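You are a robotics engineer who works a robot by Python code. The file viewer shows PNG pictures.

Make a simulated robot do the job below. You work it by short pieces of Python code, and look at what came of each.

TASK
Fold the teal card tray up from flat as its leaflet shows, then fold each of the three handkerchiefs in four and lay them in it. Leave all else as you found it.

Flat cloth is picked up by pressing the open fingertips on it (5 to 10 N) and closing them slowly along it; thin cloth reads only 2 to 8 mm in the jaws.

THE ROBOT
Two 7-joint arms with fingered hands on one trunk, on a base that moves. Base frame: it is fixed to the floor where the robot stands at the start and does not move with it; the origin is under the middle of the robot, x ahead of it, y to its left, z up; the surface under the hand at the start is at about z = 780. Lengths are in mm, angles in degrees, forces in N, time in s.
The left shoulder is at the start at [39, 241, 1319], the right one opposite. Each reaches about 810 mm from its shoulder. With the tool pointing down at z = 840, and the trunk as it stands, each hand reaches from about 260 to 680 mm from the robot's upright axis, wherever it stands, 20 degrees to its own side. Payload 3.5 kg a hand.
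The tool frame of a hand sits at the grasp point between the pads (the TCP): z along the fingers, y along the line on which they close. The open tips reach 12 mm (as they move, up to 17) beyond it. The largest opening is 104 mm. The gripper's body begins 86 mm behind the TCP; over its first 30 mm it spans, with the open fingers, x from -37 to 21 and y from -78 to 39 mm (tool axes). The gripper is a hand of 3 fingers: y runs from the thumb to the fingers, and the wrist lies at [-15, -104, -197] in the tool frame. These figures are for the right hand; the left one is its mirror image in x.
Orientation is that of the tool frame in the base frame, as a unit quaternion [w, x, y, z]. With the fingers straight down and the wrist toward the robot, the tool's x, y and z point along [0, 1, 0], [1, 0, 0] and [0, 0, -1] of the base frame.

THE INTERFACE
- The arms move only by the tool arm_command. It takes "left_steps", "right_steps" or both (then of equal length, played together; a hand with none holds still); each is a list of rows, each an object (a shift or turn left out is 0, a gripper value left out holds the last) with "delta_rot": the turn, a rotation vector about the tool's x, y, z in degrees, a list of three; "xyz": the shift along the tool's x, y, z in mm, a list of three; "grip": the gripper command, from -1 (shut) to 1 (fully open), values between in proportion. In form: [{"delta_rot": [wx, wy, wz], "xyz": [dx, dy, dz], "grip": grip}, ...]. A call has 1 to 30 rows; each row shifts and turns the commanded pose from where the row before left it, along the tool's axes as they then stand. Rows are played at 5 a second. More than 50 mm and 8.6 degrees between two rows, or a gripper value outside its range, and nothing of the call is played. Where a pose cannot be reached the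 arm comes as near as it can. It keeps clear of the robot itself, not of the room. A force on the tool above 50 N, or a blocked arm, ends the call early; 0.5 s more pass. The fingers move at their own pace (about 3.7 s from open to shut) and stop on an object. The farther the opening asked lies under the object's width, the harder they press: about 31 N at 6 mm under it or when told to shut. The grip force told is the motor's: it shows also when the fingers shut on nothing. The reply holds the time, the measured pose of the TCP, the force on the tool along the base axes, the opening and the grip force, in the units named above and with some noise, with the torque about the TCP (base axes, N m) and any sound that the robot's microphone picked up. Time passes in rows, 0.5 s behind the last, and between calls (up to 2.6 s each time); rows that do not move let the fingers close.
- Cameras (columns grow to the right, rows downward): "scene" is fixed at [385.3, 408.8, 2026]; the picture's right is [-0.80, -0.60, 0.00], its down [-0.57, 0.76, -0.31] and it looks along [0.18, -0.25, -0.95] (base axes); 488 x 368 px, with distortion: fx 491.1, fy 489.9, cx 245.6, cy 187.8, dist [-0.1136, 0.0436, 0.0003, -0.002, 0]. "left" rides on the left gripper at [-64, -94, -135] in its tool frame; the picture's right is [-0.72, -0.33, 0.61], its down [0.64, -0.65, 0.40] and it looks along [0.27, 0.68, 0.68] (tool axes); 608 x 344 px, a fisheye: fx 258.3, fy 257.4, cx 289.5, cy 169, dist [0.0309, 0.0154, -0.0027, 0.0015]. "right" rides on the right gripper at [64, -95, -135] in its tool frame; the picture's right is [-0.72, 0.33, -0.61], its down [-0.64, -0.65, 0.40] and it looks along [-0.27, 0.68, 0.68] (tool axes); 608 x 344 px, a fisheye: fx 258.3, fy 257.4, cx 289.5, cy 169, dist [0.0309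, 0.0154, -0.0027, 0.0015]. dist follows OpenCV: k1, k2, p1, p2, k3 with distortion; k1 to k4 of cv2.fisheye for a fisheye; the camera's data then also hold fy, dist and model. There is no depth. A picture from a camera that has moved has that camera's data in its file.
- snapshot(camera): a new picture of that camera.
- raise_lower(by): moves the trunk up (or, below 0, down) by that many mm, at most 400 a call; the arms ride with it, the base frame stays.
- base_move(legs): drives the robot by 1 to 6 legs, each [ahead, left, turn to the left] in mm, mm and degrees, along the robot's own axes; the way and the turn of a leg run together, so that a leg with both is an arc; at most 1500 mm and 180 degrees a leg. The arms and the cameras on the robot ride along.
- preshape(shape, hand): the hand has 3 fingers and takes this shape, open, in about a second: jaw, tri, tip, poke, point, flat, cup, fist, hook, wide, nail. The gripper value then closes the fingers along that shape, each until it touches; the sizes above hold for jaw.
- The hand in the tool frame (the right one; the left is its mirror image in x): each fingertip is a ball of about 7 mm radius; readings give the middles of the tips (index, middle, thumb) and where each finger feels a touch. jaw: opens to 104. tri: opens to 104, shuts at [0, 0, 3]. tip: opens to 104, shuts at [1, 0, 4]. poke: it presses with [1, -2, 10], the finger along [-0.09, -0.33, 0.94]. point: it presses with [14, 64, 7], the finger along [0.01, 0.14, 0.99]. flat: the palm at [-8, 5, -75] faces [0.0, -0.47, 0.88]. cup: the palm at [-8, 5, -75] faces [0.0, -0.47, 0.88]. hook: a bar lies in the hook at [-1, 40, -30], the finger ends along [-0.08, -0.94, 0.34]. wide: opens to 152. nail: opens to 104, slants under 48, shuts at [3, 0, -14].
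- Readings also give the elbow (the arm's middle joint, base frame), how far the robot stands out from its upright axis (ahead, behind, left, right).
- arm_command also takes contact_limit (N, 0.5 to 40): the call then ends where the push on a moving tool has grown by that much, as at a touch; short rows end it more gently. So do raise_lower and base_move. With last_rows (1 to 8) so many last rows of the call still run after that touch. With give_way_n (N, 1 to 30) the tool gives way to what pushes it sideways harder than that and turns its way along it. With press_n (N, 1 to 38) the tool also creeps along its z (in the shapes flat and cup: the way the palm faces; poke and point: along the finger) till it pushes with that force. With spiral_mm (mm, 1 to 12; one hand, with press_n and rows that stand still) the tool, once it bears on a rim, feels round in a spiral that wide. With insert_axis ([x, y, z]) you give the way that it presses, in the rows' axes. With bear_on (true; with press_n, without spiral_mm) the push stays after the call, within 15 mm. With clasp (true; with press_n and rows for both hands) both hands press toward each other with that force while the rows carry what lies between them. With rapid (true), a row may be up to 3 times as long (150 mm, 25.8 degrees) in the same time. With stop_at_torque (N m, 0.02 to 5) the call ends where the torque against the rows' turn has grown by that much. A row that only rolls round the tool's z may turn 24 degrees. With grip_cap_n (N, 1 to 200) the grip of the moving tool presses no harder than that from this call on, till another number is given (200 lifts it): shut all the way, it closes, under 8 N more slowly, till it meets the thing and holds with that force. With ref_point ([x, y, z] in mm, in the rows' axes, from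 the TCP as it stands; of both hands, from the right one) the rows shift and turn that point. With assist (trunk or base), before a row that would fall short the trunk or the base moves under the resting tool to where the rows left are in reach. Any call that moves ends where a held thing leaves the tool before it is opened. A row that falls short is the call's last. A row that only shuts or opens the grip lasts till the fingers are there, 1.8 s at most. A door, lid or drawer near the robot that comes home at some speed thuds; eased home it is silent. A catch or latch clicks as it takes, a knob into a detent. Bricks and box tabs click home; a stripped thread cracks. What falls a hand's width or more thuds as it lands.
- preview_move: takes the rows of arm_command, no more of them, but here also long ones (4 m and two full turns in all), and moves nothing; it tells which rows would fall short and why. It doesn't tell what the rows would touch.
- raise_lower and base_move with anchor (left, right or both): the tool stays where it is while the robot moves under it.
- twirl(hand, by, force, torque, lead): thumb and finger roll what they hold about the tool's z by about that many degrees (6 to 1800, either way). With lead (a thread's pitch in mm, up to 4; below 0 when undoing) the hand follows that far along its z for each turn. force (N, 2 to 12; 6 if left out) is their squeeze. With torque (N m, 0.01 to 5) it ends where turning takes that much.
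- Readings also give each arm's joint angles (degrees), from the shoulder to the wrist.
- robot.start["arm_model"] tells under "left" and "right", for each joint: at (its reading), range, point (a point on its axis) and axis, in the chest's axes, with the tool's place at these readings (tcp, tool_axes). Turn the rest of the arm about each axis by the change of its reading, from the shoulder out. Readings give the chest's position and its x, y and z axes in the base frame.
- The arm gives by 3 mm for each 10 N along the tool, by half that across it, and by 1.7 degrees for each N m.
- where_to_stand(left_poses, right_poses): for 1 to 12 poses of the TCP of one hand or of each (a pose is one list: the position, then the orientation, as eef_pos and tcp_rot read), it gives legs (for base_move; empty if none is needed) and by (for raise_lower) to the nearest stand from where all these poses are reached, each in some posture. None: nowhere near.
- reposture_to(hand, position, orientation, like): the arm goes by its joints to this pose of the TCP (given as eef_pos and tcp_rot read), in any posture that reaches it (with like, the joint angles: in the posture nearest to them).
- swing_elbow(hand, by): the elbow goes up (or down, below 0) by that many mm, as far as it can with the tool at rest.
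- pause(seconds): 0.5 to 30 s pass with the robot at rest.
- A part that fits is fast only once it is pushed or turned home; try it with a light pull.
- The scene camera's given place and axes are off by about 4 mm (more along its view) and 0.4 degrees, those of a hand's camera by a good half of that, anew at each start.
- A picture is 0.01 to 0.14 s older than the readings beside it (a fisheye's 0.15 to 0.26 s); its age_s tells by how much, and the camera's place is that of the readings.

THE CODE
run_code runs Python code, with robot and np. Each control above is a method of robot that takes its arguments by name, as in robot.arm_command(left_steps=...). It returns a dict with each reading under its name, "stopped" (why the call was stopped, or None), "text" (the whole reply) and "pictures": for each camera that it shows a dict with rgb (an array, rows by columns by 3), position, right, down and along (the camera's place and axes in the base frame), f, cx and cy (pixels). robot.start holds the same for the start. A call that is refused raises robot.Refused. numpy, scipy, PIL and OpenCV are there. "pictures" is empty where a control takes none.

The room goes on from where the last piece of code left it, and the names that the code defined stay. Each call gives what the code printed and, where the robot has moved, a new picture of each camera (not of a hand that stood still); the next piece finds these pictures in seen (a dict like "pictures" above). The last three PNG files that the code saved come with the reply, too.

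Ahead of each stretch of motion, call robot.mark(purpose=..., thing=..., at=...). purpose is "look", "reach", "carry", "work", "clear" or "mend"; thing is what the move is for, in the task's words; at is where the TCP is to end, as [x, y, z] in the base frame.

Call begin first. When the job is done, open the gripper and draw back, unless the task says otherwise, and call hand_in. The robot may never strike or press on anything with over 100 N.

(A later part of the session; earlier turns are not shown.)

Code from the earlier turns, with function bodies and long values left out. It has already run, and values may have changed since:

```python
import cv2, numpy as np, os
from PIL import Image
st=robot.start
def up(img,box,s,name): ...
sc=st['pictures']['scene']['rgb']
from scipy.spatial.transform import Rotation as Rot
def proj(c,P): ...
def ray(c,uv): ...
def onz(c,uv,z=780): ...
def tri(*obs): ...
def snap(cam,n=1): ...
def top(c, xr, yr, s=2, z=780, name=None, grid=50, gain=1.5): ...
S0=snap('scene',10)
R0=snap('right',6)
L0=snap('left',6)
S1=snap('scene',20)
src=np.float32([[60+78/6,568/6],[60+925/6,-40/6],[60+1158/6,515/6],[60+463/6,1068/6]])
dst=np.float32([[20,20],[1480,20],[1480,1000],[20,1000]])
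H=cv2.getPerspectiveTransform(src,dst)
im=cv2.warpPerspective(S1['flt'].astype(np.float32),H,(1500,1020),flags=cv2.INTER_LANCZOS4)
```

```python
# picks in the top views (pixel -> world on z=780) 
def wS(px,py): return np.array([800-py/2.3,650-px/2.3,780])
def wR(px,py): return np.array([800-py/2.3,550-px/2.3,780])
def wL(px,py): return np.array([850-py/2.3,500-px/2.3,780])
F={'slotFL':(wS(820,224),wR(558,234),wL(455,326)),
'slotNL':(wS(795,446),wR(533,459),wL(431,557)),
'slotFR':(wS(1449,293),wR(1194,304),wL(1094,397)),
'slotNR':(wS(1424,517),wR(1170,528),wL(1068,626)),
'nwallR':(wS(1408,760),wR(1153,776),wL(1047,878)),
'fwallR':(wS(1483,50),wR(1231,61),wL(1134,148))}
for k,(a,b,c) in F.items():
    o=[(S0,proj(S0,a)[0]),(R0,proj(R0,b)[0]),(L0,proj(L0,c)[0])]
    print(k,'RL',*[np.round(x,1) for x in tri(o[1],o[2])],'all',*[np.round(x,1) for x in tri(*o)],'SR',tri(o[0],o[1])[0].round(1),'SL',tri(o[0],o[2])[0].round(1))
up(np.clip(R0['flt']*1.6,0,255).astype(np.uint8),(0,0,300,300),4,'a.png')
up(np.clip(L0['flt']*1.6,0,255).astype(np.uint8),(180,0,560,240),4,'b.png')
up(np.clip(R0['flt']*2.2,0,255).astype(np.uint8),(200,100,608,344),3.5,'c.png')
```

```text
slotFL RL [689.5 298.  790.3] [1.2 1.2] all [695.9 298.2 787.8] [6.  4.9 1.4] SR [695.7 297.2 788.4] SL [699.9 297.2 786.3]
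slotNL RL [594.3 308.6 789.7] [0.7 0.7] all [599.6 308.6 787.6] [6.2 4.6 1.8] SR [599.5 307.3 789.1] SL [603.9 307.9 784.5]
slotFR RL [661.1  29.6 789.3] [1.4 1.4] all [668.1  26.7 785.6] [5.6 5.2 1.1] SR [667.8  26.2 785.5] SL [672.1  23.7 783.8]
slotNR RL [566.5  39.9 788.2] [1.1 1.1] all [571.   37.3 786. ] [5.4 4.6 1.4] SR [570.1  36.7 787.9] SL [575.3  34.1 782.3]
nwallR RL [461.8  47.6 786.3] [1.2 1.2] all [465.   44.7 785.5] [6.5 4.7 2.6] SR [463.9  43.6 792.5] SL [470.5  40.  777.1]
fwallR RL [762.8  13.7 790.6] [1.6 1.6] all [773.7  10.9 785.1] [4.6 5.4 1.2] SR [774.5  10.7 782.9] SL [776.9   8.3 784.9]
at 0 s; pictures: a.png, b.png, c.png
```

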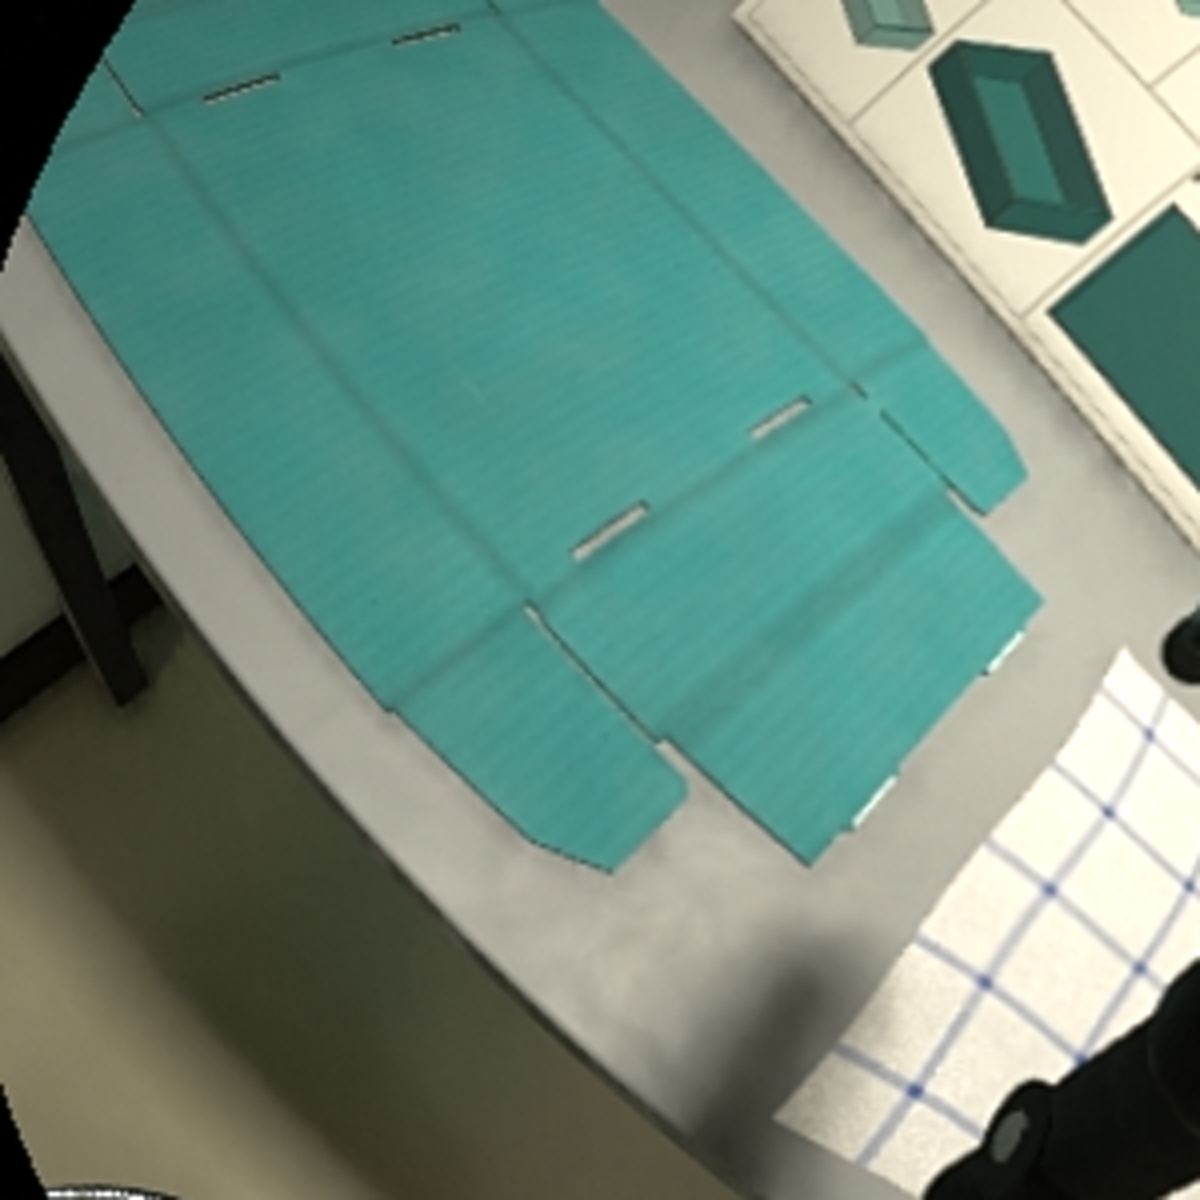

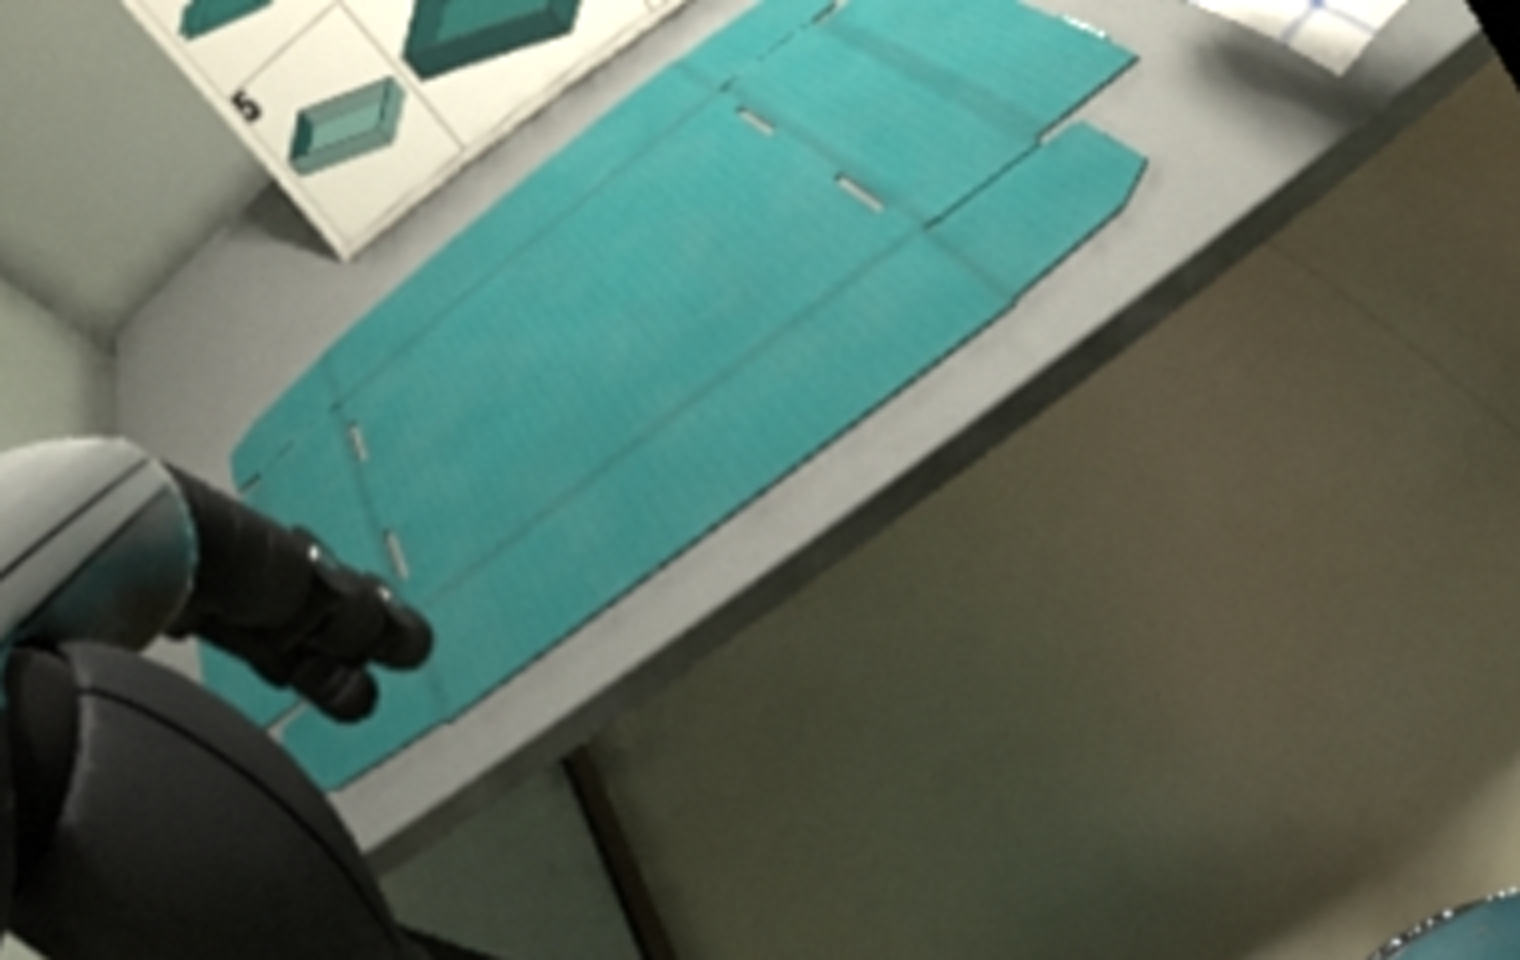

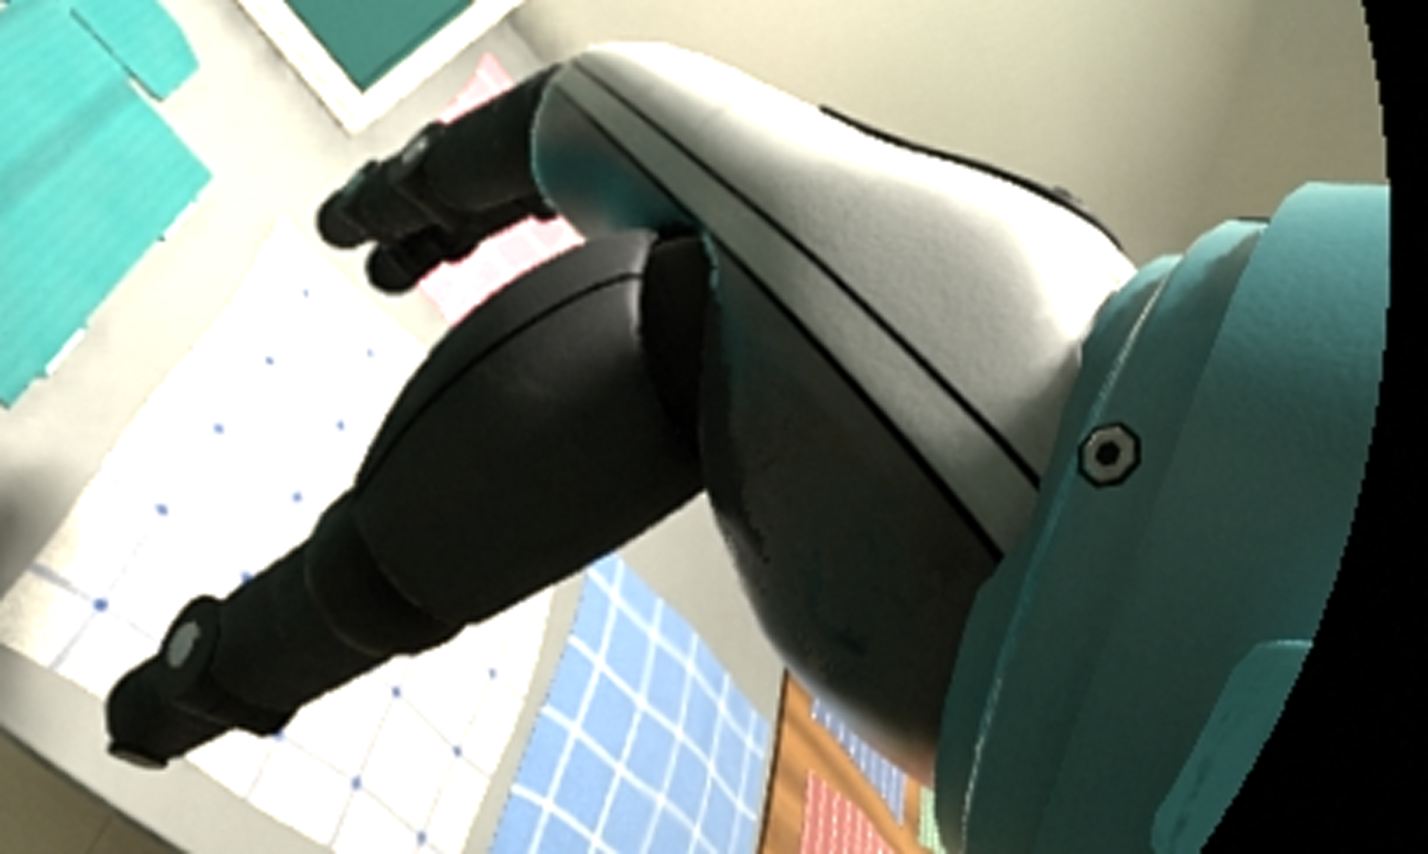

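```python
from scipy.optimize import least_squares
def corr(c,p):
    c=dict(c);Rm=Rot.from_rotvec(np.radians(p[:3])).as_matrix()
    for k in('right','down','along'): c[k]=Rm@c[k]
    c['position']=c['position']+p[3:6];return c
keys=list(F)
OBS=[[proj(c,F[k][i])[0] for k in keys] for i,c in enumerate((S0,R0,L0))]
def res(p):
    h=p[18];P=np.c_[p[19:].reshape(-1,2),np.full(len(keys),h)];r=[]
    for i,c in enumerate((S0,R0,L0)):
        q=p[6*i:6*i+6];r+=list(((proj(corr(c,q),P)-np.array(OBS[i]))/0.3).ravel())
        s=1 if i==0 else .55
        r+=list(q[:3]/(0.3*s))+list(q[3:]/(3*s))
    return r
p0=np.r_[np.zeros(18),785,np.array([F[k][1][:2] for k in keys]).ravel()]
o=least_squares(res,p0);print(o.cost,o.x[:18].round(2).reshape(3,6),o.x[18]);PP=o.x[19:].reshape(-1,2);print(dict(zip(keys,PP.round(1))))
SC=o.x[:6]
C=PP[:4].mean(0);l=(PP[0]+PP[1]-PP[2]-PP[3]);l/=np.linalg.norm(l);print(C,l,np.degrees(np.arctan2(l[0],l[1])))
for uv in [(180+575/4,765/4),(180+650/4,950/4),(372,300),(384,335)]: print('wall L',onz(L0,uv,0).round())
for uv in [(0,722/4),(150/4,600/4)]: print('wall R',onz(R0,uv,0).round())
Sc=corr(S0,SC)
print('leaflet',onz(Sc,(60+463/6,1068/6),785),onz(Sc,(60+1158/6,515/6),785))
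print('leaflet top right',tri((Sc,(60+925/6,-40/6)),(R0,(160+1245/5,262/5))))
print('table',onz(Sc,(545/3,1070/3),785),onz(Sc,(42/3,552/3),785),onz(Sc,(1400/3,135/3),785))
up(np.clip(L0['flt']*2.5,0,255).astype(np.uint8),(250,150,608,344),4,'a.png')
```

```text
8.289417257366278 [[ 0.24  0.19 -0.09 -1.52  1.47 -0.08]
 [-0.1  -0.08 -0.15  0.82  0.43 -0.36]
 [ 0.06  0.26  0.11 -0.36 -0.88  0.39]] 784.953034359302
{'slotFL': array([695.1, 300.3]), 'slotNL': array([598.7, 311. ]), 'slotFR': array([664.9,  28.7]), 'slotNR': array([568.6,  39.3]), 'nwallR': array([462.5,  47. ]), 'fwallR': array([769.4,  12.9])}
[631.80291872 169.81703038] [0.1103278  0.99389525] 6.334212138101876
wall L [1012.  514.    0.]
wall L [729. 547.   0.]
wall L [403. 563.   0.]
wall L [247. 587.   0.]
wall R [392. 559.   0.]
wall R [592. 547.   0.]
leaflet [869.74127597 242.59800872 785.        ] [ 785.37033885 -167.33228192  785.        ]
leaflet top right (array([ 929.3928245 , -195.93353033, 1047.40370444]), [np.float64(1.3427387278767735), np.float64(1.3427387278766714)])
table [487.53185498 529.13773296 785.        ] [1131.62731211  457.66372748  785.        ] [ 351.91629633 -675.2883106   785.        ]
at 0 s; pictures: a.png
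```

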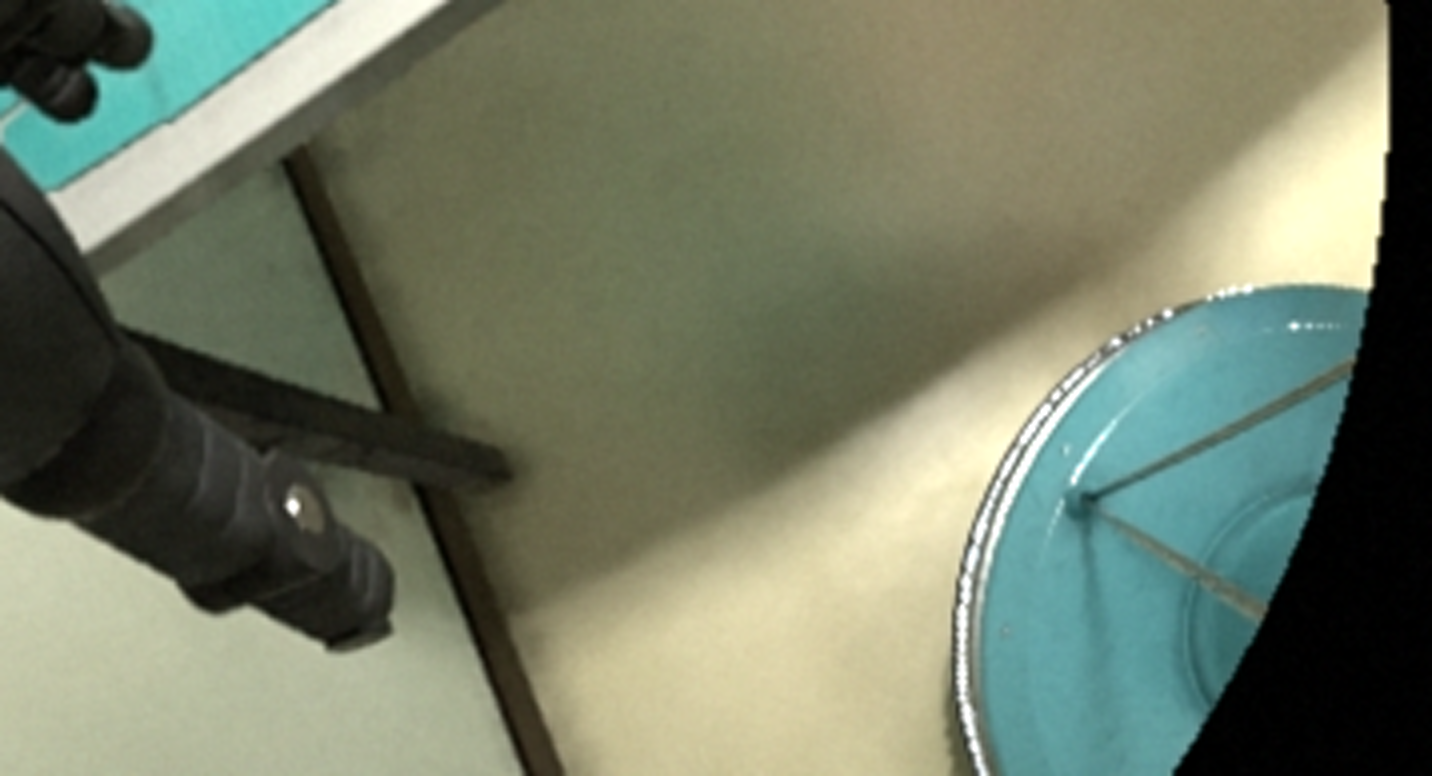

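```python
from scipy.spatial.transform import Slerp
from scipy.interpolate import CubicSpline, PchipInterpolator
TC=np.array([631.8,169.8,0]);TA=np.radians(-6.33);ZT=783.3
RT=Rot.from_euler('z',TA).as_matrix()
def W(a,l,h=0): return TC+RT@np.array([a,l,0.])+np.array([0,0,ZT+h])
def Tt(p): q=RT.T@(np.asarray(p,float)-TC);q[2]-=ZT;return q
RD=np.array([[0,1,0],[1,0,0],[0,0,-1.]])
def ori(yaw=0,pitch=0,roll=0):
    # yaw: ccw from the table's 'away'; pitch>0: fingers point ahead (wrist low); roll>0: fingers point to tool +x
    return RT@Rot.from_euler('z',yaw,degrees=True).as_matrix()@RD@Rot.from_euler('x',-pitch,degrees=True).as_matrix()@Rot.from_euler('y',roll,degrees=True).as_matrix()
def q2R(q): return Rot.from_quat([q[1],q[2],q[3],q[0]]).as_matrix()
def R2q(R): q=Rot.from_matrix(R).as_quat();return [float(q[3]),float(q[0]),float(q[1]),float(q[2])]
def PL(p,R): return [float(x) for x in p]+R2q(R)
LAST=dict(robot.start)
def pose(h): return np.array(LAST[h+'_eef_pos'],float),q2R(LAST[h+'_tcp_rot'])
for nm,Lp,Rp in [('walls',[PL(W(150,80,10),ori(0,-15)),PL(W(-150,80,10),ori(0,15))],[PL(W(0,-90,10),ori(50))]),
   ('walls shifted',[PL(W(80,80,10),ori(0,-15)),PL(W(-220,80,10),ori(0,15))],[PL(W(-70,-90,10),ori(50))]),
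   ('far only',[PL(W(150,80,10),ori(0,-15))],None),('far only p0',[PL(W(150,80,10),ori(0,0))],None)]:
    kw=dict(left_poses=Lp)
    if Rp: kw['right_poses']=Rp
    r=robot.where_to_stand(**kw);print(nm,r if not isinstance(r,dict) else {k:v for k,v in r.items() if k!='pictures'})
print(open('now.json').read()[:300]) if False else None
```

```text
walls {'stopped': None, 'text': 'legs: [[300.0, 0.0, 0.0]]\nby: -100.0', 'legs': [[300.0, 0.0, 0.0]], 'by': -100.0}
walls shifted {'stopped': None, 'text': 'legs: [[225.0, 0.0, 0.0]]\nby: -100.0', 'legs': [[225.0, 0.0, 0.0]], 'by': -100.0}
far only {'stopped': None, 'text': 'legs: [[150.0, 0.0, 0.0]]\nby: -300.0', 'legs': [[150.0, 0.0, 0.0]], 'by': -300.0}
far only p0 {'stopped': None, 'text': 'legs: [[150.0, 0.0, 0.0]]\nby: -200.0', 'legs': [[150.0, 0.0, 0.0]], 'by': -200.0}
at 0 s; pictures: scene
```

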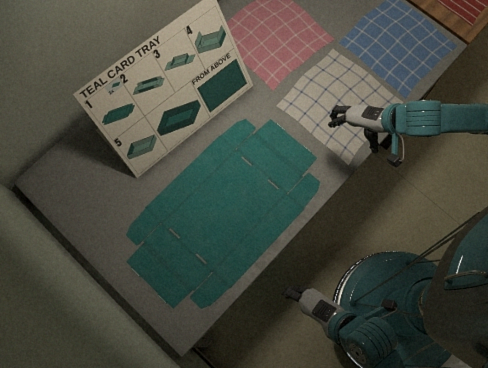

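```python
im=np.clip((S1['flt']/255)**0.6*330,0,255).astype(np.uint8)
big=cv2.resize(im[150:368,300:488],None,fx=6,fy=6,interpolation=cv2.INTER_CUBIC)
Sc=corr(S1,SC)
def drawpts(big,c,P,off,s,col):
    uv=(proj(c,P)+0.5-np.array(off))*s
    for i in range(len(uv)-1): cv2.line(big,tuple(int(x) for x in uv[i]),tuple(int(x) for x in uv[i+1]),col,1,cv2.LINE_AA)
t=np.linspace(0,2*np.pi,60)
for r,z,col in[(240,200,(255,0,0)),(100,780,(255,255,0)),(150,780,(255,255,0)),(150,1100,(0,255,0))]:
    drawpts(big,Sc,np.c_[r*np.cos(t),r*np.sin(t),np.full(60,z)],(300,150),6,col)
drawpts(big,Sc,np.c_[np.zeros(15),np.zeros(15),np.arange(15)*100],(300,150),6,(255,0,255))
for z in range(0,1400,200):
    uv=(proj(Sc,[0,0,z])[0]+.5-np.array([300,150]))*6;cv2.putText(big,str(z),(int(uv[0]),int(uv[1])),0,.6,(255,0,255),2)
Image.fromarray(big).save('a.png')
AM=robot.start['arm_model']
def fk(h,q):
    m=AM[h];R=np.eye(3);t=np.zeros(3);pts=[]
    for i in range(7):
        p=np.array(m['point'][i]);ax=np.array(m['axis'][i]);pts.append(R@p+t)
        Ri=Rot.from_rotvec(ax/np.linalg.norm(ax)*np.radians(q[i]-m['at'][i])).as_matrix()
        t=t+R@(p-Ri@p);R=R@Ri
    return R@np.array(m['tcp'])+t,R@np.array(m['tool_axes']).T,np.array(pts)
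def chest(): return np.array(LAST['chest position']),np.array(LAST['chest axes']).T
def ik(h,p,R,ch=None,q0=None):
    cp,cR=ch or chest();pc=cR.T@(p-cp);Rc=cR.T@R
    rg=np.array(AM[h]['range']);q0=np.array(q0 if q0 is not None else LAST[h+'_joint angles'],float)
    q0=np.clip(q0,rg[:,0]+3,rg[:,1]-3)
    def f(q):
        a,b,_=fk(h,q);return np.r_[a-pc,np.degrees(Rot.from_matrix(b@Rc.T).as_rotvec())*4,(q-q0)*0.01]
    o=least_squares(f,q0,bounds=(rg[:,0]+2,rg[:,1]-2),max_nfev=60)
    a,b,pts=fk(h,o.x)
    return np.linalg.norm(o.fun[:6]),o.x,Tt(cR@pts[3]+cp)
def chest_at(a,l,head,dz=0):
    Rz=Rot.from_euler('z',np.degrees(TA)+head,degrees=True).as_matrix()
    p=W(a,l,0);p[2]=0
    return p+Rz@np.array([22.5,3,1320.5+dz]),Rz@np.array(robot.start['chest axes']).T
tests=[('left',W(160,60,10),ori(0,-15)),('left',W(-160,60,10),ori(0,15)),('left',W(-90,60,60),ori(0,15)),('left',W(-95,260,10),ori(0,15)),('left',W(100,230,30),ori(0,0)),('right',W(0,-90,10),ori(50)),('right',W(100,-230,30),ori(0)),('right',W(0,-280,10),ori(80,15))]
for stn in[(-420,-170,15,-100),(-400,-170,15,-100),(-380,-170,10,-100),(-420,-170,15,-150)]:
    print(stn)
    for h,p,R in tests:
        e,q,el=ik(h,p,R,chest_at(*stn));print('  ',h,Tt(p).round(),round(e,1),q.round(),el.round())
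```

```text
(-420, -170, 15, -100)
   left [160.  60.  10.] 5.7 [ 66. -12. -18.  11.  11. -52.   2.] [-159.   76.  328.]
   left [-160.   60.   10.] 0.0 [-28.  20. -20. 131.  -8. -45.  18.] [-586.  134.  176.]
   left [-90.  60.  60.] 0.0 [-10.  17. -23. 131.  -3. -61.  17.] [-503.  142.  147.]
   left [-95. 260.  10.] 0.0 [-12.  43.  -5. 109.  37. -34.   3.] [-524.  265.  214.]
   left [100. 230.  30.] 0.0 [ 37.  12.  -8.  68.  23. -64. -13.] [-276.  181.  205.]
   right [ -0. -90.  10.] 0.0 [ 27.  20. -52. 103.  19. -66.  21.] [-167. -435.  178.]
   right [ 100. -230.   30.] 0.0 [ 23.  24. -35. 104.   2. -83.  52.] [-177. -460.  178.]
   right [  -0. -280.   10.] 0.0 [  2.  45. -18. 103.  85. -52. -60.] [-243. -583.  216.]
(-400, -170, 15, -100)
   left [160.  60.  10.] 0.0 [ 55.  -9. -19.  34.   8. -64.   4.] [-165.   86.  275.]
   left [-160.   60.   10.] 0.0 [-32.  20. -19. 133. -10. -43.  18.] [-586.  132.  187.]
   left [-90.  60.  60.] 0.0 [-14.  19. -22. 134.  -4. -60.  17.] [-504.  144.  152.]
   left [-95. 260.  10.] 0.0 [-17.  46.  -4. 112.  36. -32.   6.] [-522.  272.  227.]
   left [100. 230.  30.] 0.0 [ 32.  13.  -7.  75.  23. -66. -12.] [-275.  182.  193.]
   right [ -0. -90.  10.] 0.0 [ 25.  21. -54. 107.  16. -68.  24.] [-155. -439.  174.]
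   right [ 100. -230.   30.] 0.0 [ 20.  24. -36. 108.   0. -84.  54.] [-168. -466.  173.]
   right [  -0. -280.   10.] 0.0 [  0.  51. -23. 107.  87. -44. -58.] [-223. -604.  237.]
(-380, -170, 10, -100)
   left [160.  60.  10.] 0.0 [ 43.  -1. -19.  59.   9. -75.   7.] [-168.  101.  221.]
   left [-160.   60.   10.] 0.0 [-43.  18. -13. 136. -13. -37.  20.] [-583.  130.  217.]
   left [-90.  60.  60.] 0.0 [-25.  21. -17. 140.  -7. -57.  21.] [-505.  155.  171.]
   left [-95. 260.  10.] 0.0 [-33.  49.   6. 116.  31. -25.  15.] [-513.  285.  260.]
   left [100. 230.  30.] 0.0 [ 24.  24.  -9.  87.  29. -67.  -3.] [-280.  217.  187.]
   right [ -0. -90.  10.] 0.0 [ 26.  17. -57. 106.  15. -68.  22.] [-158. -437.  170.]
   right [ 100. -230.   30.] 0.0 [ 22.  20. -41. 107.  -1. -85.  53.] [-170. -463.  169.]
   right [  -0. -280.   10.] 0.0 [  3.  46. -26. 108.  82. -49. -57.] [-234. -596.  217.]
(-420, -170, 15, -150)
   left [160.  60.  10.] 0.0 [ 62. -10. -21.  31.  12. -68.   4.] [-168.   87.  258.]
   left [-160.   60.   10.] 0.0 [-26.  22. -20. 141.  -7. -56.  18.] [-578.  145.  125.]
   left [-90.  60.  60.] 0.0 [ -5.  18. -23. 139.  -1. -73.  17.] [-479.  149.   94.]
   left [-95. 260.  10.] 0.0 [-13.  42.   2. 118.  40. -44.   2.] [-526.  264.  164.]
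   left [100. 230.  30.] 0.0 [ 39.  16. -12.  75.  26. -71.  -7.] [-274.  200.  167.]
   right [ -0. -90.  10.] 0.0 [ 30.  20. -49. 110.  22. -75.  21.] [-155. -431.  134.]
   right [ 100. -230.   30.] 0.0 [ 26.  24. -33. 110.   5. -91.  50.] [-162. -458.  136.]
   right [  -0. -280.   10.] 0.0 [  4.  54. -21. 111.  88. -49. -51.] [-226. -610.  201.]
at 0 s; pictures: a.png
```

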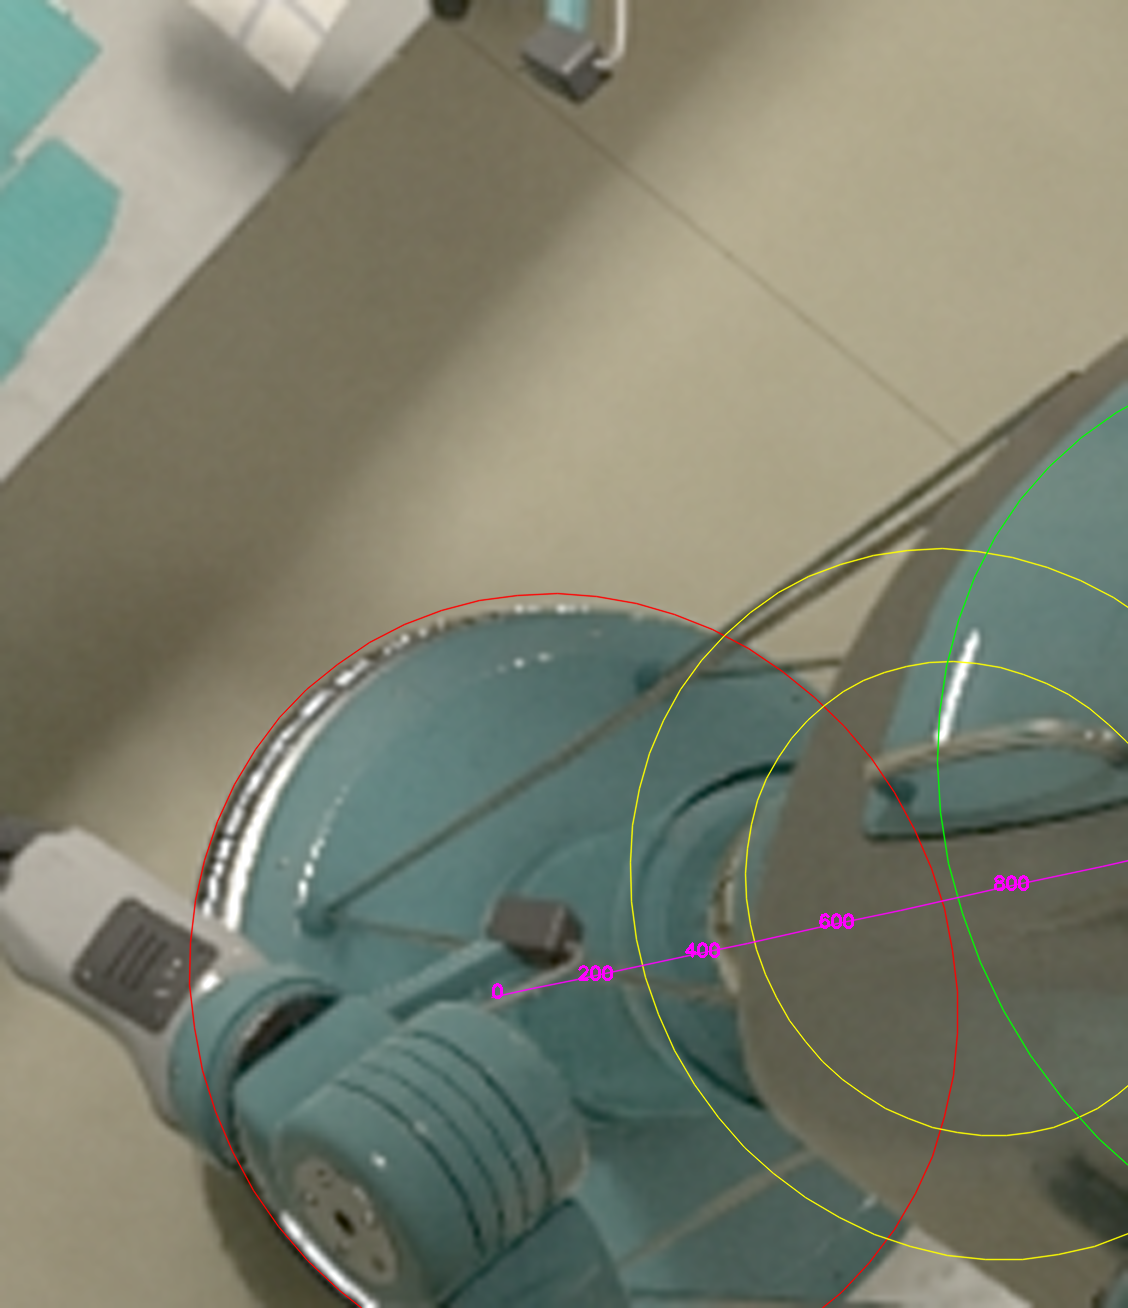

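```python
def sp(px,py): return (px/6+300-.5,py/6+150-.5)
def lp(px,py): return (px/4+250-.5,py/4+150-.5)
b,e=tri((Sc,sp(322,918)),(L0,lp(1082,503)));print(b,e)
for s2,l2 in[((1075,375),(1355,368)),((740,995),(1265,617))]:
    n1=np.cross(ray(Sc,sp(322,918)),ray(Sc,sp(*s2)));n2=np.cross(ray(L0,lp(1082,503)),ray(L0,lp(*l2)))
    d=np.cross(n1,n2);d/=d[2];print(d,b+d*(785-b[2]))
for z in(800,900,1000,1100,1200): print(z,onz(Sc,sp(1075,375),z).round(),onz(Sc,sp(790,800),z).round(),onz(Sc,sp(745,1030),z).round())
```

```text
[168.90473311  87.30206543 344.75715894] [np.float64(2.4977637617358552), np.float64(2.4977637617358415)]
[-0.14867732 -0.55890636  1.        ] [ 103.45060629 -158.75245679  785.        ]
[0.02558605 0.14183099 1.        ] [180.16880962 149.74214295 785.        ]
800 [  80. -219.  800.] [ 91.  19. 800.] [ 58. 112. 800.]
900 [ 105. -167.  900.] [115.  51. 900.] [ 84. 136. 900.]
1000 [ 130. -116. 1000.] [ 139.   83. 1000.] [ 111.  160. 1000.]
1100 [ 154.  -65. 1100.] [ 163.  115. 1100.] [ 138.  185. 1100.]
1200 [ 179.  -13. 1200.] [ 187.  147. 1200.] [ 164.  209. 1200.]
at 0 s; pictures: none, as the robot has not moved
```

```python
def upd(r,show=True):
    for k,v in r.items():
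        if k not in('pictures',): LAST[k]=v
    if show: print(r['text'])
    return r
robot.mark(purpose='reach',thing='teal card tray',at=[526,318,848])
r=upd(robot.raise_lower(by=-100))
if not r['stopped'] and abs(LAST['chest position'][0]-19.5)<25:
    r=upd(robot.base_move(legs=[[212,53,0]]))
```

```text
time_s: 1.7
left_eef_pos: [312.4, 265.5, 843.5]
left_tcp_rot: [-0.006, 0.707, 0.707, -0.007]
left_ft_force: [0.2, -0.1, 0.0]
left_torque: [0.02, 0.03, 0.0]
left_finger_gap: 103.7
left_grip_force: 0.0
left_shape: jaw
left_fingertips: [[-5.7, 58.1, 2.5], [10.4, 58.8, 3.9], [0.2, -59.5, 1.7]]
left_joint angles: [-21.6, 26.3, -0.3, 143.9, 11.1, -77.5, 21.8]
left_elbow: [-41.0, 374.0, 967.0]
right_eef_pos: [458.9, -110.0, 880.1]
right_tcp_rot: [-0.001, 0.706, 0.708, 0.001]
right_ft_force: [-1.0, 0.0, 0.2]
right_torque: [0.01, -0.11, -0.01]
right_finger_gap: 103.6
right_grip_force: 0.1
right_shape: jaw
right_fingertips: [[6.6, 57.7, 3.2], [-11.0, 59.0, 3.6], [0.5, -59.6, 1.8]]
right_joint angles: [21.7, 8.6, -30.5, 118.7, -4.0, -95.5, 31.0]
right_elbow: [163.0, -271.0, 935.0]
trunk travel left (down, up): [-315.0, 439.0]
robot x, y, heading: [-3.0, -2.9, -0.0]
stands out: [540.0, 240.0, 440.0, 340.0]
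chest position: [41.0, -0.1, 1221.0]
chest axes: [[0.9934, 0.0, -0.1151], [0.0, 1.0, 0.0001], [0.1151, -0.0001, 0.9934]]
time_s: 3.7
left_eef_pos: [522.4, 320.1, 842.4]
left_tcp_rot: [-0.006, 0.707, 0.707, -0.007]
left_ft_force: [0.2, 0.5, 0.2]
left_torque: [-0.07, 0.06, -0.04]
left_finger_gap: 103.7
left_grip_force: 0.1
left_shape: jaw
left_fingertips: [[-5.7, 58.1, 2.5], [10.4, 58.8, 3.9], [0.2, -59.5, 1.7]]
left_joint angles: [-21.6, 26.3, -0.4, 143.8, 11.1, -77.4, 21.8]
left_elbow: [168.0, 429.0, 967.0]
right_eef_pos: [669.1, -55.4, 878.9]
right_tcp_rot: [-0.001, 0.706, 0.708, -0.001]
right_ft_force: [-0.3, -0.1, 0.8]
right_torque: [0.01, 0.04, 0.01]
right_finger_gap: 103.7
right_grip_force: 0.0
right_shape: jaw
right_fingertips: [[6.6, 57.7, 3.2], [-11.0, 59.0, 3.6], [0.5, -59.6, 1.8]]
right_joint angles: [21.6, 8.7, -30.6, 118.6, -4.0, -95.4, 31.1]
right_elbow: [373.0, -217.0, 935.0]
trunk travel left (down, up): [-315.0, 439.0]
robot x, y, heading: [204.2, 58.2, 0.1]
stands out: [540.0, 240.0, 440.0, 340.0]
chest position: [251.5, 54.6, 1220.9]
chest axes: [[0.9933, 0.0, -0.116], [0.0, 1.0, 0.0], [0.116, 0.0, 0.9933]]
at 4 s; pictures: scene, right, left
```

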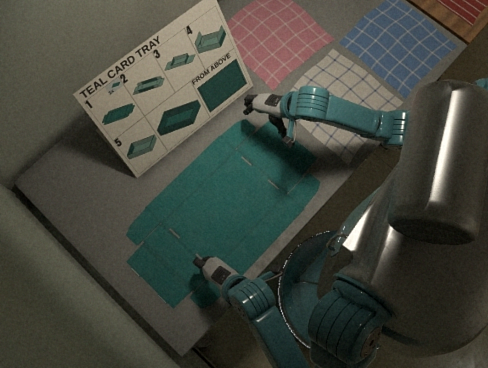

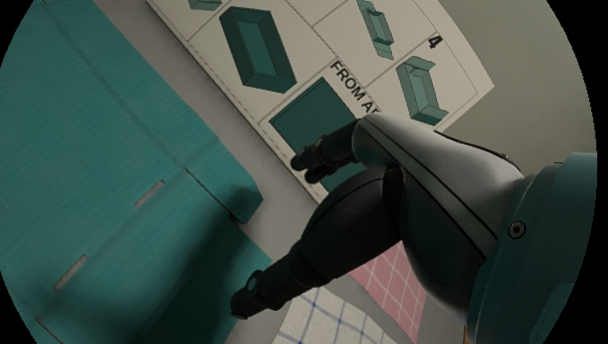

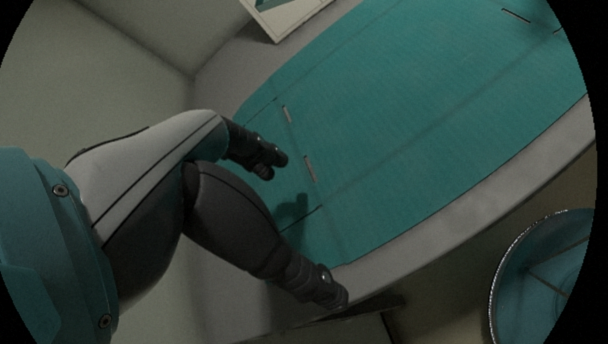

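```python
def rotd(A,B): return np.degrees(Rot.from_matrix(A.T@B).magnitude())
def plan(start,wps,v=40,w=7.5,n=None,ease=True):
    P=[start[0]]+[np.asarray(x[0],float) for x in wps];Rs=[start[1]]+[x[1] for x in wps]
    d=[max(np.linalg.norm(P[i+1]-P[i])/v,rotd(Rs[i],Rs[i+1])/w,1e-3) for i in range(len(P)-1)]
    s=np.r_[0,np.cumsum(d)];f=PchipInterpolator(s,np.array(P));sl=Slerp(s,Rot.from_matrix(np.array(Rs)))
    N=n or max(1,int(np.ceil(s[-1]+(1 if ease and s[-1]>1.2 else 0))))
    while True:
        wt=np.ones(N)
        if ease and N>=3: wt[0]=wt[-1]=.5
        t=np.clip(np.cumsum(wt)/wt.sum()*s[-1],0,s[-1])
        out=[(f(x),sl(x).as_matrix()) for x in t];pr=[start]+out
        if all(np.linalg.norm(pr[i+1][0]-pr[i][0])<49 and rotd(pr[i][1],pr[i+1][1])<8.5 for i in range(N)): return out
        N+=1
def torows(start,poses,grip=None):
    p,R=start;rows=[]
    for i,(q,S) in enumerate(poses):
        r={'xyz':[round(float(x),3) for x in R.T@(q-p)],'delta_rot':[round(float(x),4) for x in Rot.from_matrix(R.T@S).as_rotvec(degrees=True)]}
        g=grip[i] if isinstance(grip,(list,tuple,np.ndarray)) else grip
        if g is not None: r['grip']=float(np.clip(g,-1,1))
        rows.append(r);p,R=q,S
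    return rows
def G(mm): return mm/52.-1
def brief(r,hs=('left','right')):
    print('t',r.get('time_s'),'stopped:',r.get('stopped'))
    for h in hs:
        if h+'_eef_pos' in r:
            print(' ',h,'T',Tt(r[h+'_eef_pos']).round(1),'F(T)',(RT.T@np.array(r[h+'_ft_force'])).round(1),'gap',r[h+'_finger_gap'],'gf',r[h+'_grip_force'],'elb',Tt(r[h+'_elbow']).round(),'q',np.round(r[h+'_joint angles']).astype(int).tolist())
    known=('time_s','left_eef','left_tcp','left_ft','left_torque','left_finger_gap','left_grip_f','left_shape','left_fingertips','left_joint','left_elbow','right_eef','right_tcp','right_ft','right_torque','right_finger_gap','right_grip_f','right_shape','right_fingertips','right_joint','right_elbow','trunk travel','robot x','stands out','chest')
    for ln in r['text'].split('\n'):
        if not ln.startswith(known): print('   >',ln)
def mk(L=None,R=None,gl=None,gr=None,v=40,w=7.5,ease=True,hold=0):
    ws={'left':L,'right':R};gs={'left':gl,'right':gr};hs=[h for h in ws if ws[h] is not None]
    n=max(len(plan(pose(h),ws[h],v,w,None,ease)) for h in hs)
    while True:
        ps={h:plan(pose(h),ws[h],v,w,n,ease) for h in hs}
        m=max(len(x) for x in ps.values())
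        if m==n: break
        n=m
    kw={}
    for h in hs:
        pp=ps[h]+[ps[h][-1]]*hold;g=gs[h]
        if callable(g): g=[g((i+1)/n) for i in range(len(pp))]
        kw[h+'_steps']=torows(pose(h),pp,g)
    return kw
def pv(kw):
    k=list(kw);n=len(kw[k[0]])
    r=robot.preview_move(**{a:b[:30] for a,b in kw.items()});print('preview',n,'rows:',r['text'][:700]);return r
def ex(kw,**o):
    n=len(list(kw.values())[0])
    for i in range(0,n,30):
        r=upd(robot.arm_command(**{a:b[i:i+30] for a,b in kw.items()},**o),False);brief(r,[a[:-6] for a in kw])
        if r['stopped']: break
    return r
def go(L=None,R=None,gl=None,gr=None,v=40,w=7.5,ease=True,hold=0,**o): return ex(mk(L,R,gl,gr,v,w,ease,hold),**o)
def mark(p,t,at): robot.mark(purpose=p,thing=t,at=[round(float(x),1) for x in at])
def tips(h):
    p,R=pose(h);return np.array([Tt(p+R@np.array(t)) for t in LAST[h+'_fingertips']])
kw=mk(L=[(W(-140,90,45),ori(0,10))],R=[(W(10,-130,75),ori(35)),(W(0,-85,22),ori(55))],gr=G(80),gl=G(40))
pv(kw)
```

```text
preview 8 rows: left hand would fall short: row 2, 4 (row 2: joint 4 at its end (1 is at the shoulder); short by 7.0 mm and 2.0 degrees; another posture of the arm reaches the last pose; with assist the robot looks for a place from which the rows are in reach)
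left fingertips at the last pose, as now bent (base frame): [[559.0, 262.0, 836.0], [562.0, 279.0, 835.0], [445.0, 281.0, 816.0]]
right fingertips at the last pose, as now bent (base frame): [[656.0, 133.0, 803.0], [670.0, 122.0, 802.0], [583.0, 41.0, 804.0]]
at 4 s; pictures: scene
```

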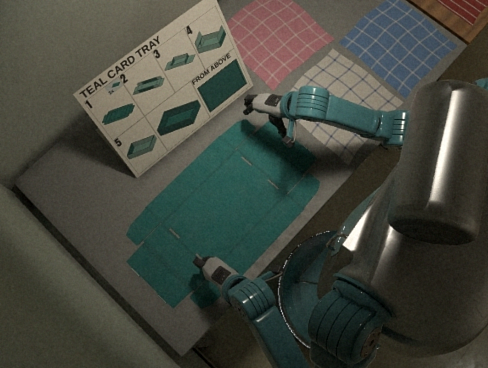

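```python
mark('reach','teal card tray',W(125,85,50))
r=upd(robot.preshape(shape='nail',hand='left'),False);print(LAST['left_fingertips'],LAST['left_finger_gap'])
kw=mk(L=[(W(0,110,70),ori(0,-3)),(W(130,85,45),ori(0,-10))],R=[(W(10,-130,75),ori(35)),(W(0,-85,22),ori(55))],gr=G(80),gl=G(36),v=30)
r=pv(kw)
if 'fall short' not in r['text']:
    ex(kw);print(LAST['left_fingertips'],LAST['right_fingertips'],tips('left'),tips('right'))
```

```text
[[-1.1, 58.0, 2.0], [8.4, -3.5, -44.7], [0.2, -59.5, 1.7]] 98.5
preview 10 rows: every row is in reach
left fingertips at the last pose, as now bent (base frame): [[826.0, 233.0, 816.0], [776.0, 249.0, 873.0], [712.0, 247.0, 837.0]]
right fingertips at the last pose, as now bent (base frame): [[656.0, 133.0, 802.0], [669.0, 122.0, 801.0], [583.0, 41.0, 803.0]]
t 7.1 stopped: None
  left T [129.7  85.   44.7] F(T) [-0.4 -0.  -0.3] gap 35.6 gf 0.0 elb [-205.  158.  193.] q [37, 12, -22, 84, 16, -82, 14]
  right T [  0.1 -84.3  22.1] F(T) [-1.4 -0.1  0.5] gap 80.1 gf 0.0 elb [-184. -417.  165.] q [29, 12, -52, 103, 21, -70, 8]
   > left joints allow a turn about the tool's z of: [80.0, -90.0]
   > right joints allow a turn about the tool's z of: [50.0, -130.0]
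[[-0.9, 24.7, -14.2], [9.7, -4.1, -46.7], [-1.8, -25.4, -15.1]] [[5.2, 46.5, 4.4], [-11.3, 47.3, 2.9], [-0.5, -47.6, 3.4]] [[156.50342207  84.10703109  54.40521008]
 [133.78961899  94.83945106  91.37747416]
 [107.31686596  83.30472112  63.97960285]] [[  22.60197094  -43.28465482   17.67680017]
 [  36.55748819  -52.12925012   19.14536138]
 [ -26.90261771 -123.51233454   18.73278762]]
at 7 s; pictures: scene, right, left
```

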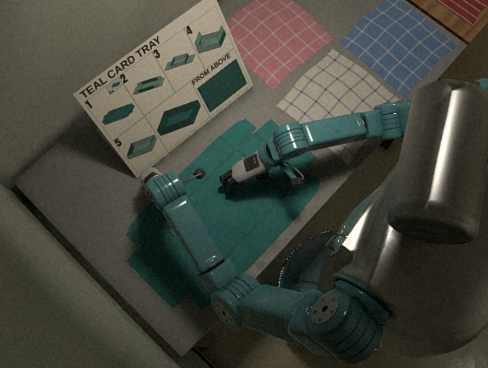

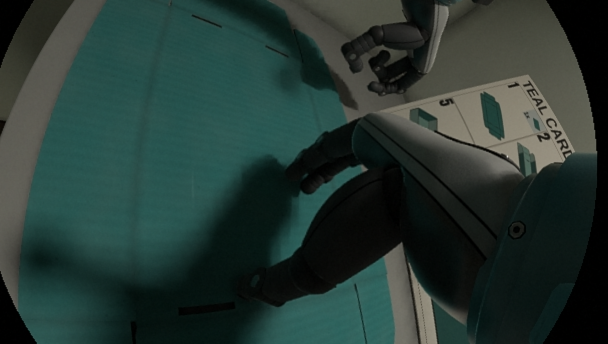

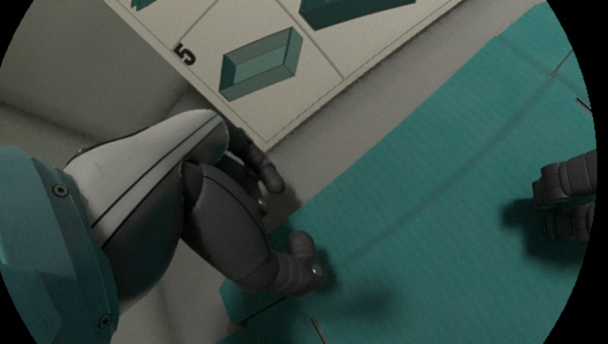

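```python
def gam(c,g=0.65,k=340): return np.clip((c.get('flt',c['rgb'])/255.)**g*k,0,255).astype(np.uint8)
R1=snap('right',8);L1=snap('left',8)
up(gam(R1),(320,0,460,130),9,'a.png')
up(gam(L1),(200,110,380,310),6,'b.png')
def topT(c,ar,lr,s=3,h=1.7,name=None,grid=20,g=0.8,k=380):
    As=ar[1]-np.arange(int((ar[1]-ar[0])*s))/s; Ls=lr[1]-np.arange(int((lr[1]-lr[0])*s))/s
    A,L=np.meshgrid(As,Ls,indexing='ij')
    P=TC+np.stack([A.ravel(),L.ravel(),np.full(A.size,ZT+h)],1)@RT.T
    uv=proj(c,P).astype(np.float32)
    im=cv2.remap(c.get('flt',c['rgb']).astype(np.float32),uv[:,0].reshape(A.shape),uv[:,1].reshape(A.shape),cv2.INTER_CUBIC)
    im=np.clip((np.clip(im,0,255)/255)**g*k,0,255).astype(np.uint8).copy()
    if grid:
        ov=im.copy();tx=[]
        for x in range(int(np.ceil(ar[0]/grid))*grid,ar[1],grid):
            r=int((ar[1]-x)*s);cv2.line(ov,(0,r),(im.shape[1],r),(255,255,0),1);tx.append((str(x),(2,r-2)))
        for y in range(int(np.ceil(lr[0]/grid))*grid,lr[1],grid):
            q=int((lr[1]-y)*s);cv2.line(ov,(q,0),(q,im.shape[0]),(255,255,0),1);tx.append((str(y),(q+2,12)))
        im=cv2.addWeighted(ov,0.2,im,0.8,0)
        for t,p in tx: cv2.putText(im,t,p,0,0.42,(255,255,0),1)
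    if name: Image.fromarray(im).save(name)
    return im
a=topT(L1,(-20,220),(-200,200),3.5);b=topT(R1,(-200,200),(-200,200),3.5)
Image.fromarray(np.vstack([a,b[:,:]])).resize((1050,1680)).save('c.png')
```

```text
at 7 s; pictures: a.png, b.png, c.png
```

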